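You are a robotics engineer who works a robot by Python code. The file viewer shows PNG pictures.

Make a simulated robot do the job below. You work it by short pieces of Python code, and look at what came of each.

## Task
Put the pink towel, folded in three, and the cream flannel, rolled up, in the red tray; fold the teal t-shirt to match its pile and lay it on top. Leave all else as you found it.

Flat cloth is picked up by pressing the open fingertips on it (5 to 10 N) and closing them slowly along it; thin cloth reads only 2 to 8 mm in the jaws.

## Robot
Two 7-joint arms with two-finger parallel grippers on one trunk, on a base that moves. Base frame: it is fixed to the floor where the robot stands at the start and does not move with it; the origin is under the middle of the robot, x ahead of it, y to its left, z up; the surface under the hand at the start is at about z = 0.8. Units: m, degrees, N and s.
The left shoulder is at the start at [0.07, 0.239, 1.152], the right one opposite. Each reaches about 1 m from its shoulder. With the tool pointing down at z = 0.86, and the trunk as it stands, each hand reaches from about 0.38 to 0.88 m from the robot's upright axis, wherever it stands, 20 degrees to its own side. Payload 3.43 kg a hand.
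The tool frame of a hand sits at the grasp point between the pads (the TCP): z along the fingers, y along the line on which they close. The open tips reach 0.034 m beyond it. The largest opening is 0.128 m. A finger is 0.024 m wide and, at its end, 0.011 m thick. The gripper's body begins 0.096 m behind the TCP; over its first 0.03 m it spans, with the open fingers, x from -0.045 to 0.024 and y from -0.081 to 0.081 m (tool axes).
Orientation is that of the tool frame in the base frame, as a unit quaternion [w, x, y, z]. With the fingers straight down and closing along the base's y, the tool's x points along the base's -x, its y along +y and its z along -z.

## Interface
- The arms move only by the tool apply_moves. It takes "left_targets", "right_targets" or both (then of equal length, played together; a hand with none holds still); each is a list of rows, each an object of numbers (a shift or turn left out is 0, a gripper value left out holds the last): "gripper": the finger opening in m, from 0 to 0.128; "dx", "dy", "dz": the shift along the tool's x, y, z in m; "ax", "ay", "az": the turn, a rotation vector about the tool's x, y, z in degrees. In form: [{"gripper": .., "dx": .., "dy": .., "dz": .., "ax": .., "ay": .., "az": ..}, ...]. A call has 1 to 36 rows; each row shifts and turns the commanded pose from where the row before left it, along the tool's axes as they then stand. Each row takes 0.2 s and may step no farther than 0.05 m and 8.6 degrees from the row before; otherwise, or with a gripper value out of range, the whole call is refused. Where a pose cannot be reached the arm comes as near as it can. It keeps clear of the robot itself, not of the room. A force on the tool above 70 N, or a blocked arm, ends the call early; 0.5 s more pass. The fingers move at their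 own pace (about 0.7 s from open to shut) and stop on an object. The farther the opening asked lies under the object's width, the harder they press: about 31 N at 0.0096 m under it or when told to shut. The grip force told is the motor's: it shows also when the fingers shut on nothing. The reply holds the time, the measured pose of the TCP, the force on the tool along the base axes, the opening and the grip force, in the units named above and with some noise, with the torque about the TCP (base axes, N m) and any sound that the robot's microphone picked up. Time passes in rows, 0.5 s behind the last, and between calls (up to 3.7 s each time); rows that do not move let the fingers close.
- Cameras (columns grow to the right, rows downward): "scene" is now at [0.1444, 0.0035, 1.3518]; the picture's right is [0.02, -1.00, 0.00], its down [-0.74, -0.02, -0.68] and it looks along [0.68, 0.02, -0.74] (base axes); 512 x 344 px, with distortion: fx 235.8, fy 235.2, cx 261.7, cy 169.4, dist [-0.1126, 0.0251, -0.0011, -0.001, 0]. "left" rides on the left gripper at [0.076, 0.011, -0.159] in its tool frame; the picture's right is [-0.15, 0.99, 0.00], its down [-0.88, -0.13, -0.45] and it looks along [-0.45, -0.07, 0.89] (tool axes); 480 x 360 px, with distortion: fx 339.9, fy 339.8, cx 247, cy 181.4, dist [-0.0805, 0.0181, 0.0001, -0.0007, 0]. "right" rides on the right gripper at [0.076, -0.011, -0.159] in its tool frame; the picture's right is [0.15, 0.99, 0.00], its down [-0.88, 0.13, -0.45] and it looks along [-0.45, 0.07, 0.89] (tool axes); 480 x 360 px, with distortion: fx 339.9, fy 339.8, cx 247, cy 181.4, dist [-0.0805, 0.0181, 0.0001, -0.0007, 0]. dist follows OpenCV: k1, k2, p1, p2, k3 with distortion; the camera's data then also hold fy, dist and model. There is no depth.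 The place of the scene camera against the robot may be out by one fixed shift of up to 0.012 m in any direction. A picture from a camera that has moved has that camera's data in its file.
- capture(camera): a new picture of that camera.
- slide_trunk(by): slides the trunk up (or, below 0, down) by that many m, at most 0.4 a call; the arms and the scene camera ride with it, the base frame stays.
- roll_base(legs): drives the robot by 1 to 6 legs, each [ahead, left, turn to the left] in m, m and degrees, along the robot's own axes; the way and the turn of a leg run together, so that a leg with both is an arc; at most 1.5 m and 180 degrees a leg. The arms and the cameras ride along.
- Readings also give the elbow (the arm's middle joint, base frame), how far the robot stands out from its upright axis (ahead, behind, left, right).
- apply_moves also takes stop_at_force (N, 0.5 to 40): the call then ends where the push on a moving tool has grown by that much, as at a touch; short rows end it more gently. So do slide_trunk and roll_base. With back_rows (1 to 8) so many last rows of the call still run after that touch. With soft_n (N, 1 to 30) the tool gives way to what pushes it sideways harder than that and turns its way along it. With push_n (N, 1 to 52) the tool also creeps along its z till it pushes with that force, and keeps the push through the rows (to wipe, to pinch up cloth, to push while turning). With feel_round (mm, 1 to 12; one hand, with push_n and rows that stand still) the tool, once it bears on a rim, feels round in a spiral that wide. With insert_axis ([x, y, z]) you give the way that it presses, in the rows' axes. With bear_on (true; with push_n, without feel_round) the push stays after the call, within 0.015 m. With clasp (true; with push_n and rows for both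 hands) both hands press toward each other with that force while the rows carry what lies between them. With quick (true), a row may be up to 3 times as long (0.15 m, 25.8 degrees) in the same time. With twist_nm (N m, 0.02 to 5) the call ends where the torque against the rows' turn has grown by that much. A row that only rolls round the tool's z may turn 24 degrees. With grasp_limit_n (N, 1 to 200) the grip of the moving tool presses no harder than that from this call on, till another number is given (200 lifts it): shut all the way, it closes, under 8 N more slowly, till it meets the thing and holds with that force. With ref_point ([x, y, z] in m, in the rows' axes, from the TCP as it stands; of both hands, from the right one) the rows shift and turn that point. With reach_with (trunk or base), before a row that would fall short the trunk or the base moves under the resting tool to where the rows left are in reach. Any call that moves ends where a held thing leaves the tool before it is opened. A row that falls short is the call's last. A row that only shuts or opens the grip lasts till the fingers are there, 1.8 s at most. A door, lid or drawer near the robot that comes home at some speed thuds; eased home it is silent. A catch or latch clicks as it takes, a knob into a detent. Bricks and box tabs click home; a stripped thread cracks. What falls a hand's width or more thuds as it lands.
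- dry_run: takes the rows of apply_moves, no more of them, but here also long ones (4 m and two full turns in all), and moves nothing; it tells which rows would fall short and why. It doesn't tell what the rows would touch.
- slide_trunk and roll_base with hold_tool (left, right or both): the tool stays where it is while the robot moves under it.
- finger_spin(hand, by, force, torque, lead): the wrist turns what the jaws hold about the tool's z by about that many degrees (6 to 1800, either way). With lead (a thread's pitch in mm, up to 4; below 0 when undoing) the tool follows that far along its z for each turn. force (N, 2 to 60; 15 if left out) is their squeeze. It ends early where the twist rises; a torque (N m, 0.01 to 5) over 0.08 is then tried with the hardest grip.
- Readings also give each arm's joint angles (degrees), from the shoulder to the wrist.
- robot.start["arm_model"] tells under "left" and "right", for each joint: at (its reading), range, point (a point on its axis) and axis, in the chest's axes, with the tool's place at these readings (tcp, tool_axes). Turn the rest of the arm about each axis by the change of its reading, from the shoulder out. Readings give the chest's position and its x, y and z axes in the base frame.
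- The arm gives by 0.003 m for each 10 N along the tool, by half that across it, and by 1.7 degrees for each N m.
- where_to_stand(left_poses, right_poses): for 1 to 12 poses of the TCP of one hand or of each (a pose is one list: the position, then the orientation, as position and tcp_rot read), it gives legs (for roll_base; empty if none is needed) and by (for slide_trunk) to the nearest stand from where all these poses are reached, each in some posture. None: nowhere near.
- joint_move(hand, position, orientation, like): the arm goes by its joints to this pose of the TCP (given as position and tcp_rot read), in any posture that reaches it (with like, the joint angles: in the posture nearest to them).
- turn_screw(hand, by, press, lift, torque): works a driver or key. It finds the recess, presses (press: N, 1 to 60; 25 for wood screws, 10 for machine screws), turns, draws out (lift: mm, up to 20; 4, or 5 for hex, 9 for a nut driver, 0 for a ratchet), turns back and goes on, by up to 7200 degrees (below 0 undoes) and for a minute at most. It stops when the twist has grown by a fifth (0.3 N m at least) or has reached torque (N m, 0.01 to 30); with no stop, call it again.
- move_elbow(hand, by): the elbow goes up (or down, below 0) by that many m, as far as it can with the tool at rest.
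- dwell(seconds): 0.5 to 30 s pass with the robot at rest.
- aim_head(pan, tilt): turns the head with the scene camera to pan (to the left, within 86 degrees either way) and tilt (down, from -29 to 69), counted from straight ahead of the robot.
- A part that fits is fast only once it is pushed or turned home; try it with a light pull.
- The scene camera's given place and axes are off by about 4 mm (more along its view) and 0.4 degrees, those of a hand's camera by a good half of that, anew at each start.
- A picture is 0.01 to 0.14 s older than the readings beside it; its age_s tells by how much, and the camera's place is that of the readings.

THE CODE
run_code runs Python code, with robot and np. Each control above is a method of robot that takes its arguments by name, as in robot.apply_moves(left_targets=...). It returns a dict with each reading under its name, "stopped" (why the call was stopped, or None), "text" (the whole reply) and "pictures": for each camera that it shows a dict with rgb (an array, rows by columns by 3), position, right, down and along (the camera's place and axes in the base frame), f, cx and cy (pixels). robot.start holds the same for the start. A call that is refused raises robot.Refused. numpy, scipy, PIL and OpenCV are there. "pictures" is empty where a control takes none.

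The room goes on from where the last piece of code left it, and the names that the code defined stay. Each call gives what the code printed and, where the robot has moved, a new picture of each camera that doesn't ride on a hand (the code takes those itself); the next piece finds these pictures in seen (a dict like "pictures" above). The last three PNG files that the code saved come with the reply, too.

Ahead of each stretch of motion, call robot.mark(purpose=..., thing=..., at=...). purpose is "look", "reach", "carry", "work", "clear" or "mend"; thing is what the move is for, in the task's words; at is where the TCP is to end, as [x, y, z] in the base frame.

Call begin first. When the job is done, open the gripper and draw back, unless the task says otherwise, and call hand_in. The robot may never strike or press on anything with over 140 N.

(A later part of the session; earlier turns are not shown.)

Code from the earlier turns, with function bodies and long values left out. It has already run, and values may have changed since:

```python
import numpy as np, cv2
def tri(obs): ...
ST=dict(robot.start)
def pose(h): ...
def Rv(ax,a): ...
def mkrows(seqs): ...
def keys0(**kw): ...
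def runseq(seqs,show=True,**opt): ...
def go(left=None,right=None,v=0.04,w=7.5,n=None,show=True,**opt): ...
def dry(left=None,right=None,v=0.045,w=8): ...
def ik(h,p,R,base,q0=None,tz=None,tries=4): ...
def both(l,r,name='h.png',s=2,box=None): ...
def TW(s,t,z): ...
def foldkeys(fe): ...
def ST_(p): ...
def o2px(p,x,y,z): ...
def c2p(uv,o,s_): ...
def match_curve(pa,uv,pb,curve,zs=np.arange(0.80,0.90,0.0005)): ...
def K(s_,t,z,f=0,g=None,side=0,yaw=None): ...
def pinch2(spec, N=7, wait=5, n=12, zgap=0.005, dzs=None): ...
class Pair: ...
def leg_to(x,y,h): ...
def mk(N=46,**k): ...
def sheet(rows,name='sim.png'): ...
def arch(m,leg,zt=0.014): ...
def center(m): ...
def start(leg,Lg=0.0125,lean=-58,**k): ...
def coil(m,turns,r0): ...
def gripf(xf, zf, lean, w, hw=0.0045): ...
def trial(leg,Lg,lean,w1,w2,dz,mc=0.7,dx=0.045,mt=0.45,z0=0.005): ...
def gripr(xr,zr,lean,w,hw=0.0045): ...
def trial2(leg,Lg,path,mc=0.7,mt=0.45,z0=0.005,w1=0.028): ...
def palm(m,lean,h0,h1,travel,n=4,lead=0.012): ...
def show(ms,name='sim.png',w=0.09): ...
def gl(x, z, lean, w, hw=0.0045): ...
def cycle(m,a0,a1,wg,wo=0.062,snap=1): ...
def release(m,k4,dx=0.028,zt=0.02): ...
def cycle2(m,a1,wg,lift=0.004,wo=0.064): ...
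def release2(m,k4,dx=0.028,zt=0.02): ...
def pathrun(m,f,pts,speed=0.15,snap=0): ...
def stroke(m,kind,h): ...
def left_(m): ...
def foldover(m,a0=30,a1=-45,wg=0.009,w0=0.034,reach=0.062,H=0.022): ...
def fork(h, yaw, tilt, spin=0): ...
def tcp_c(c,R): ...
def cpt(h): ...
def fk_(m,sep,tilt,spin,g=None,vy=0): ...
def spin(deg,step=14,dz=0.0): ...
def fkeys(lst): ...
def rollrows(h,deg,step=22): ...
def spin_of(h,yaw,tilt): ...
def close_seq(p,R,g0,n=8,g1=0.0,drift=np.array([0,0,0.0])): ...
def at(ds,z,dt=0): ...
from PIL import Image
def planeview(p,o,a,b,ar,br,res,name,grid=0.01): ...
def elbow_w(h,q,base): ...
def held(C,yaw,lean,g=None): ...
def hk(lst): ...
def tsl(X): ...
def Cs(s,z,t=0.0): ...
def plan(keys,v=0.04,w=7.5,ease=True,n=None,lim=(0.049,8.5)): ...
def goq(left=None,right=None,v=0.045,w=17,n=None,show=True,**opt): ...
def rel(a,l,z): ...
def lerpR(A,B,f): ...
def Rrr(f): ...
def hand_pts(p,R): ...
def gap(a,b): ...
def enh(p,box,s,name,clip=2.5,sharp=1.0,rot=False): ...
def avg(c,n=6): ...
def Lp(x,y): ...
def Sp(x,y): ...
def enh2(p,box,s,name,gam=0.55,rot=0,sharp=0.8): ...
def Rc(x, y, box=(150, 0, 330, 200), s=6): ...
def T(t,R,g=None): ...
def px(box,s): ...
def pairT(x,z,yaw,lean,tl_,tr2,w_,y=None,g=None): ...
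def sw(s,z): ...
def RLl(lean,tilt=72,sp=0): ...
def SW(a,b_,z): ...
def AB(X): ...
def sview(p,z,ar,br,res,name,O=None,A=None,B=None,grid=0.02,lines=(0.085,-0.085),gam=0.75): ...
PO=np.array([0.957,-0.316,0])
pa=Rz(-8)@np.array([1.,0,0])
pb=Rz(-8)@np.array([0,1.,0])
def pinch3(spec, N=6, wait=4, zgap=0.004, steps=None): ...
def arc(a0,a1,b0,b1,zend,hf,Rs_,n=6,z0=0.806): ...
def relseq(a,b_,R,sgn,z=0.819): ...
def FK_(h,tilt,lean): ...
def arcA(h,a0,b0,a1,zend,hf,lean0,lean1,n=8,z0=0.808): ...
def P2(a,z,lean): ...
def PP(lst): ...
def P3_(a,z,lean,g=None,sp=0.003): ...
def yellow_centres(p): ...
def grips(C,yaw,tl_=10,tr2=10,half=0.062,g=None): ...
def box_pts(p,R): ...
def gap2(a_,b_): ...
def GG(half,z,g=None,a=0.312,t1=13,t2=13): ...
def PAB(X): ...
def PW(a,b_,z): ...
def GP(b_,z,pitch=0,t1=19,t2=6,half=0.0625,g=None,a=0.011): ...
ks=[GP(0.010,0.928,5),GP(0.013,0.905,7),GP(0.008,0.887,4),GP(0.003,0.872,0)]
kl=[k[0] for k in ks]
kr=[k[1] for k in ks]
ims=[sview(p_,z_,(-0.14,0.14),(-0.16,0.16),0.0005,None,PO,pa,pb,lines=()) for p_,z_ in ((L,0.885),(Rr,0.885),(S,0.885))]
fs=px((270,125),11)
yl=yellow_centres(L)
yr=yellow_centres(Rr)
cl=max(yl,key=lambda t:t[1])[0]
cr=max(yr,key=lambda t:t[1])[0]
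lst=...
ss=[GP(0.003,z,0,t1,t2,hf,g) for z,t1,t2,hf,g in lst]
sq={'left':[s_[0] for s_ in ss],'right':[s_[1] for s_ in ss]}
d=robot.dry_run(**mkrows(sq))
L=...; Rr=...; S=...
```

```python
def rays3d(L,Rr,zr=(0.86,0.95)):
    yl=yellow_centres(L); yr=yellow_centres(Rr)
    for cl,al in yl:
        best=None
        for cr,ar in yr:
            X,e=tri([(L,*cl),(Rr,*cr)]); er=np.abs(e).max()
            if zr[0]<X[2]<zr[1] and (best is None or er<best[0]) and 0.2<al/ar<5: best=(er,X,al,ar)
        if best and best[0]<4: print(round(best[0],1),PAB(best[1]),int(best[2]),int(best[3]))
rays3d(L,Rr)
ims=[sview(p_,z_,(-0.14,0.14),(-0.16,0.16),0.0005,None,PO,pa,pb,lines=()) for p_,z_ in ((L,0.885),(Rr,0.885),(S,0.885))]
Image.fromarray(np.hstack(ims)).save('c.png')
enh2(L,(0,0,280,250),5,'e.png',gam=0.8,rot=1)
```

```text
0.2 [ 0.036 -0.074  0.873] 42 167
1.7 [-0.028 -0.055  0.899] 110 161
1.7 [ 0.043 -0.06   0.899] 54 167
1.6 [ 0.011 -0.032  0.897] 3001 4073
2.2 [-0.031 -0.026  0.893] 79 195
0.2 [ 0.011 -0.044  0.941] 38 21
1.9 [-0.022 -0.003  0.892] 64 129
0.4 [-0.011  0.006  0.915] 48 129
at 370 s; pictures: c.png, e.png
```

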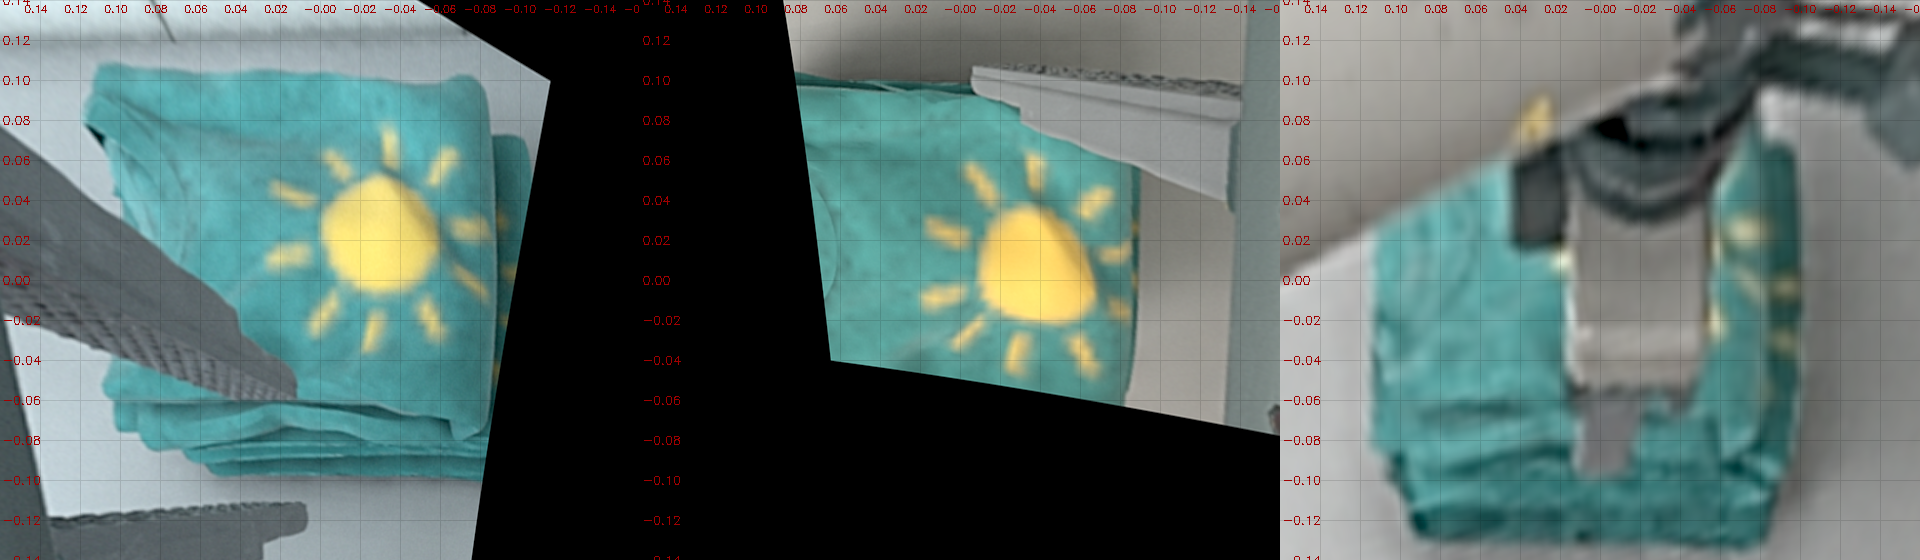

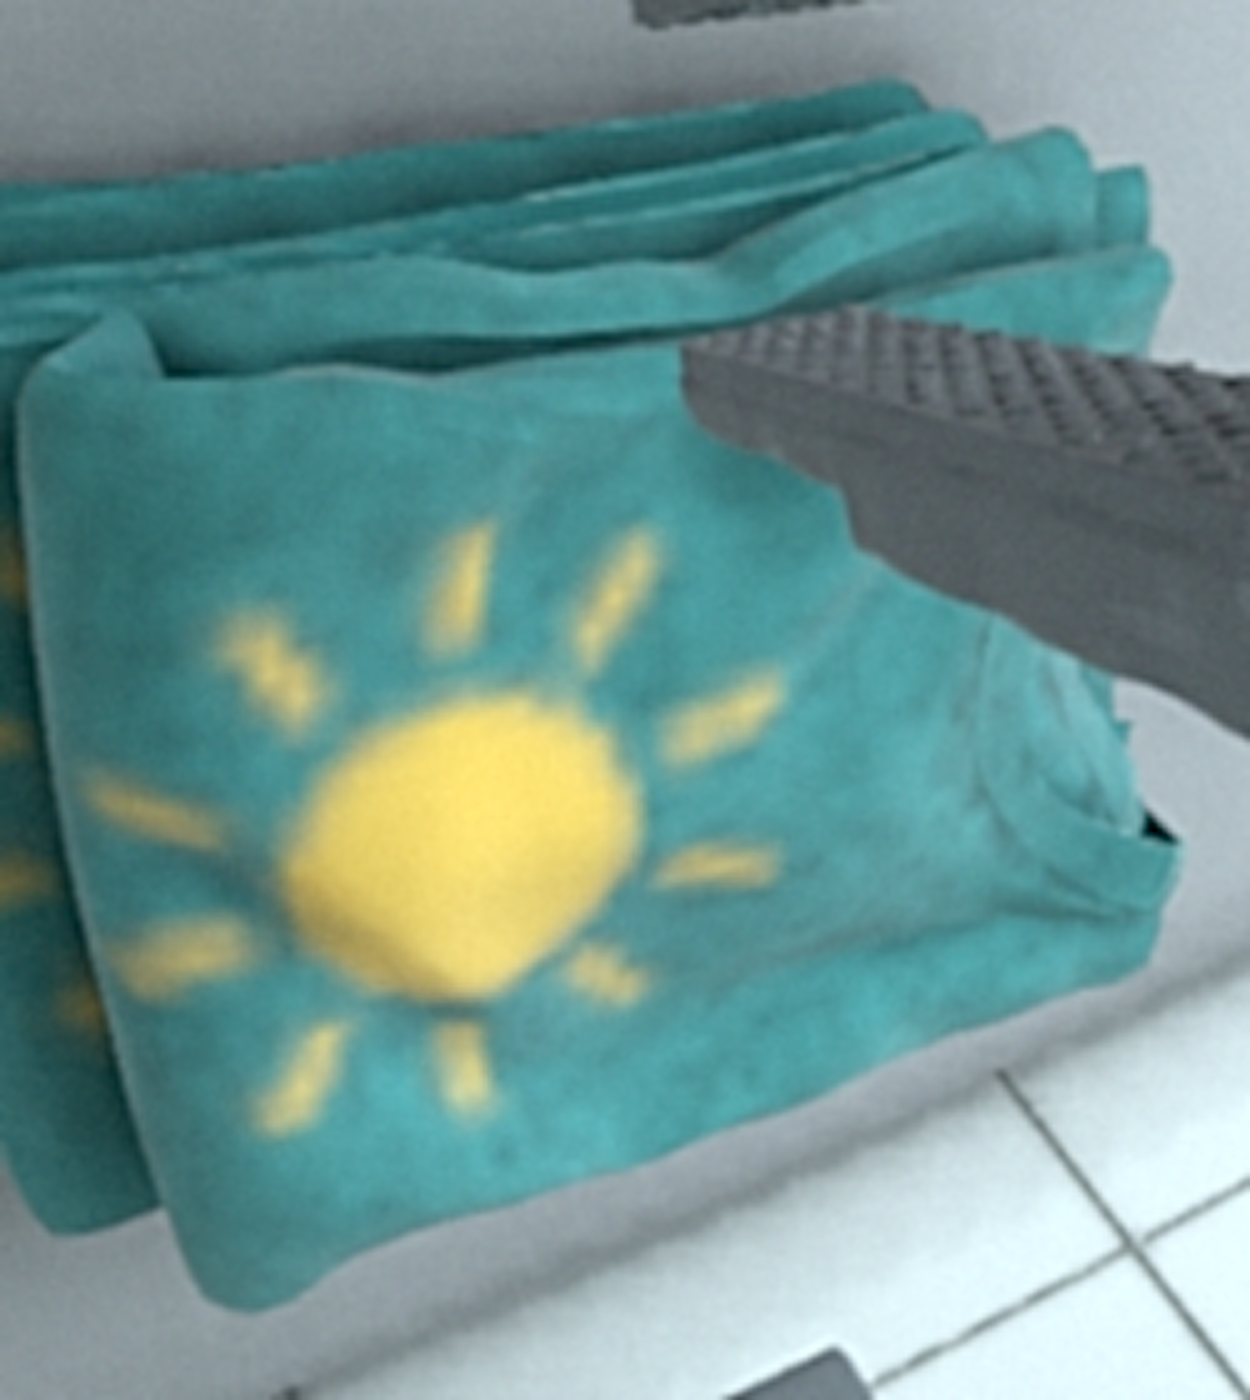

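```python
pl,Rl=pose('left'); pr,Rr_=pose('right'); bh=ST['robot x, y, heading'][2]
RLe=fork('left',bh-5,80,0); RRe=fork('right',bh-10,80,0)
kl=[(pl+[-0.04,0.05,0.04],lerpR(Rl,RLe,0.25),0.05),(rel(0.50,0.22,1.05),RLe,0.08)]
kr=[(pr+[-0.03,-0.02,0.055],lerpR(Rr_,RRe,0.25),0.05),(rel(0.42,-0.42,1.08),RRe,0.08)]
sq=plan(keys0(left=kl,right=kr),0.045,7); print(min(gap2(a_,b_) for a_,b_ in zip(sq['left'],sq['right'])))
b=ST['robot x, y, heading']; e,q=ik('right',kr[-1][0],RRe,b,None,tries=1); el=elbow_w('right',q,b)[3]; print(e,el)
d=dry(left=kl,right=kr)
if 'every row' in d['text'] and el[0]>0.25 and el[1]>-0.9:
    robot.mark(purpose='clear',thing='teal t-shirt',at=[float(v) for v in kl[-1][0]])
    r=runseq(sq); print({k:ST[k] for k in ST if 'elbow' in k})
    S=avg('scene',8); Rr=avg('right',4)
    Image.fromarray(S['rgb']).resize((1536,1032),Image.BICUBIC).save('s.png'); enh2(S,(270,125,370,215),11,'d.png',gam=0.7)
    Image.fromarray(Rr['rgb']).resize((960,720),Image.BICUBIC).save('c.png')
```

```text
0.1259189794086243
0.0 [ 0.46007784 -0.8400777   1.31359436]
14 rows: every row is in reach
t 373.7 stopped: None
  left [0.7087, 0.0853, 1.0489] F [-0.5, -0.1, -0.1] w 0.08 g 0.1 q [66.1, 51.3, -66.2, 122.9, -95.4, 92.8, -27.2]
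  right [0.7123, -0.5587, 1.081] F [0.8, 0.6, 0.6] w 0.08 g 0.1 q [55.1, 84.2, -54.6, 128.2, -86.3, 84.7, -36.9]
  extra {"left joints allow a turn about the tool's z of": [140.0, -200.0], "right joints allow a turn about the tool's z of": [210.0, -130.0]}
{'left_elbow': [0.51, 0.397, 1.22], 'right_elbow': [0.468, -0.837, 1.302]}
at 374 s; pictures: scene, s.png, d.png, c.png
```

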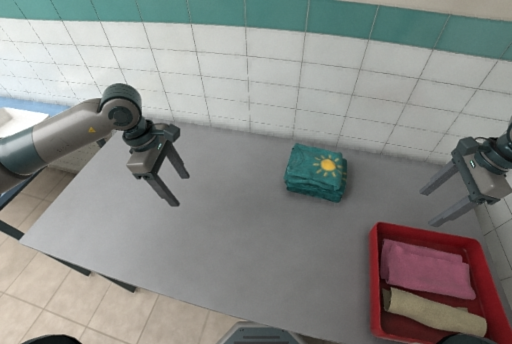

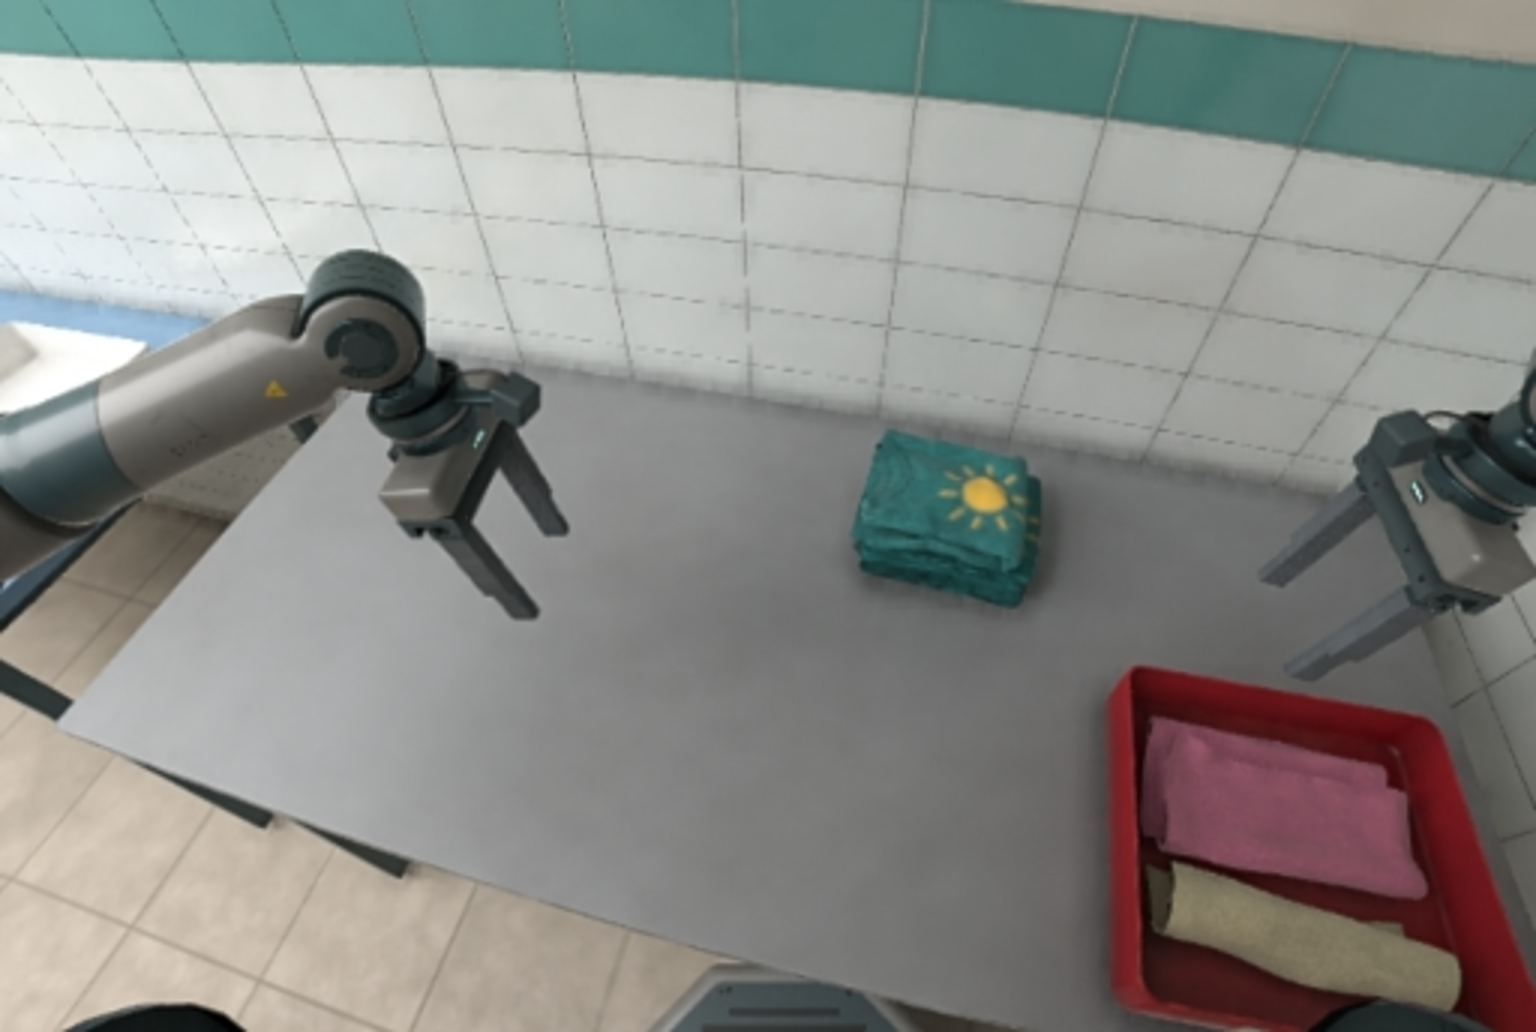

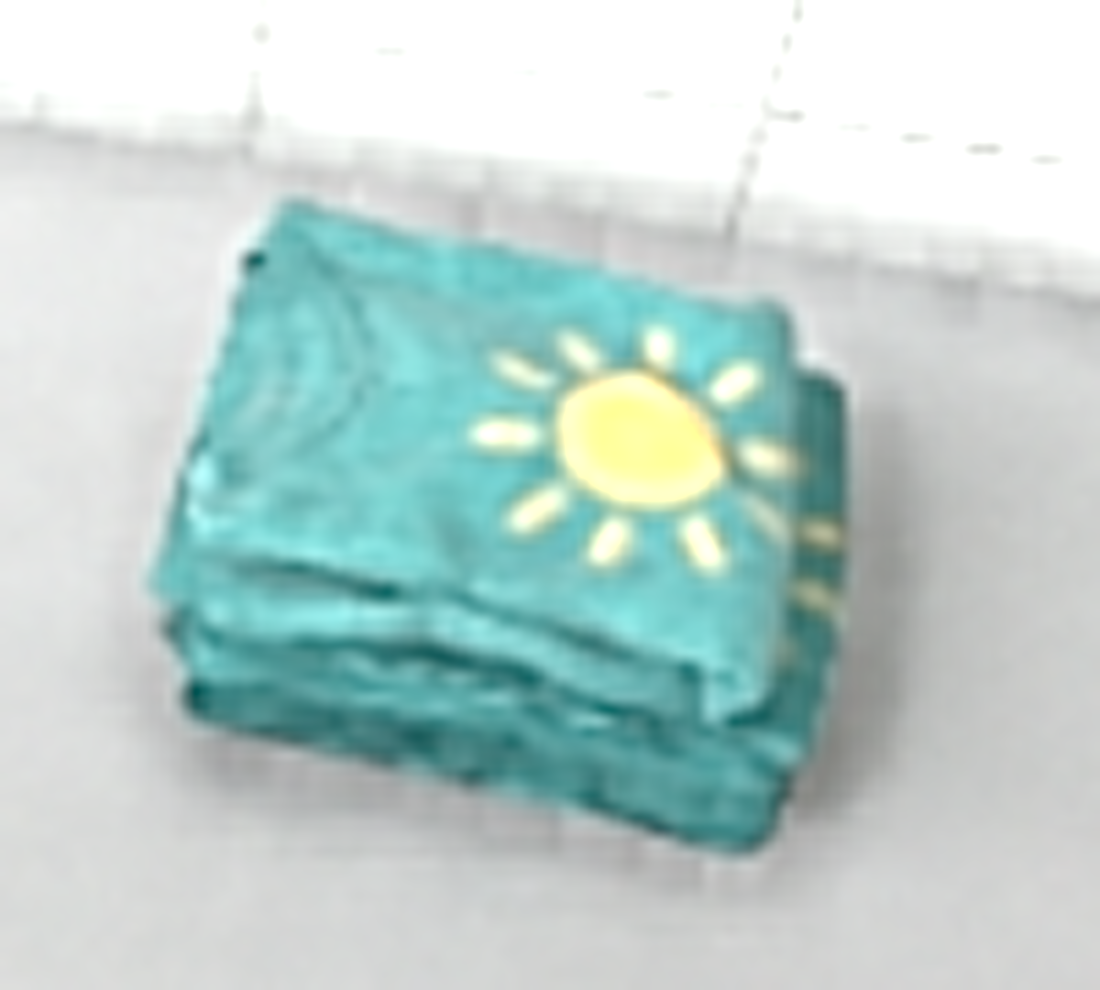

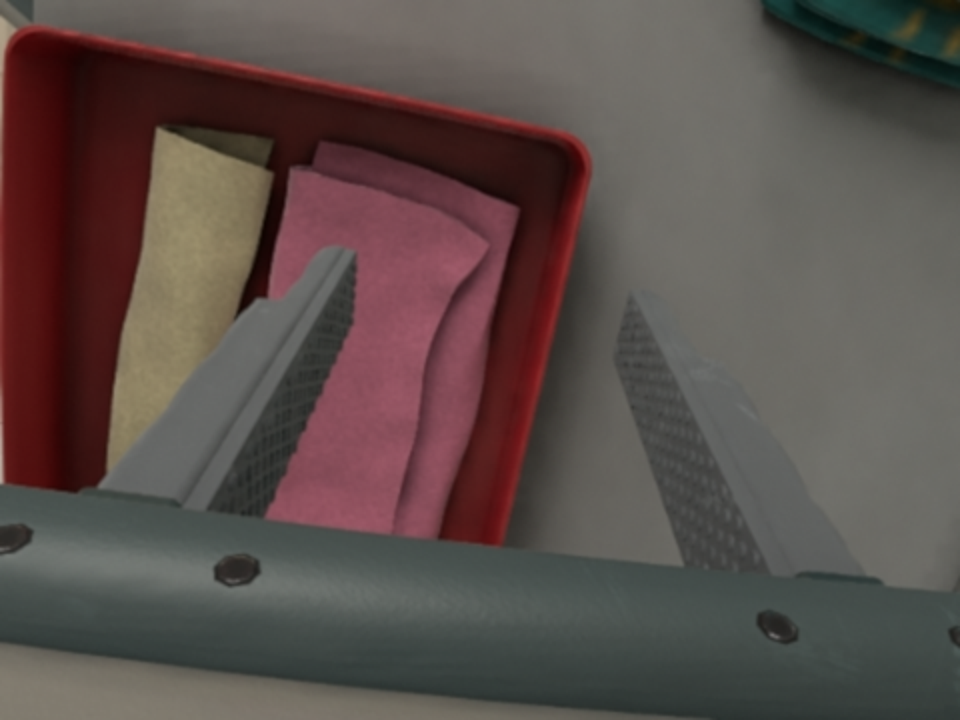

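Request:
hand_in()

```text
Handed in.
```

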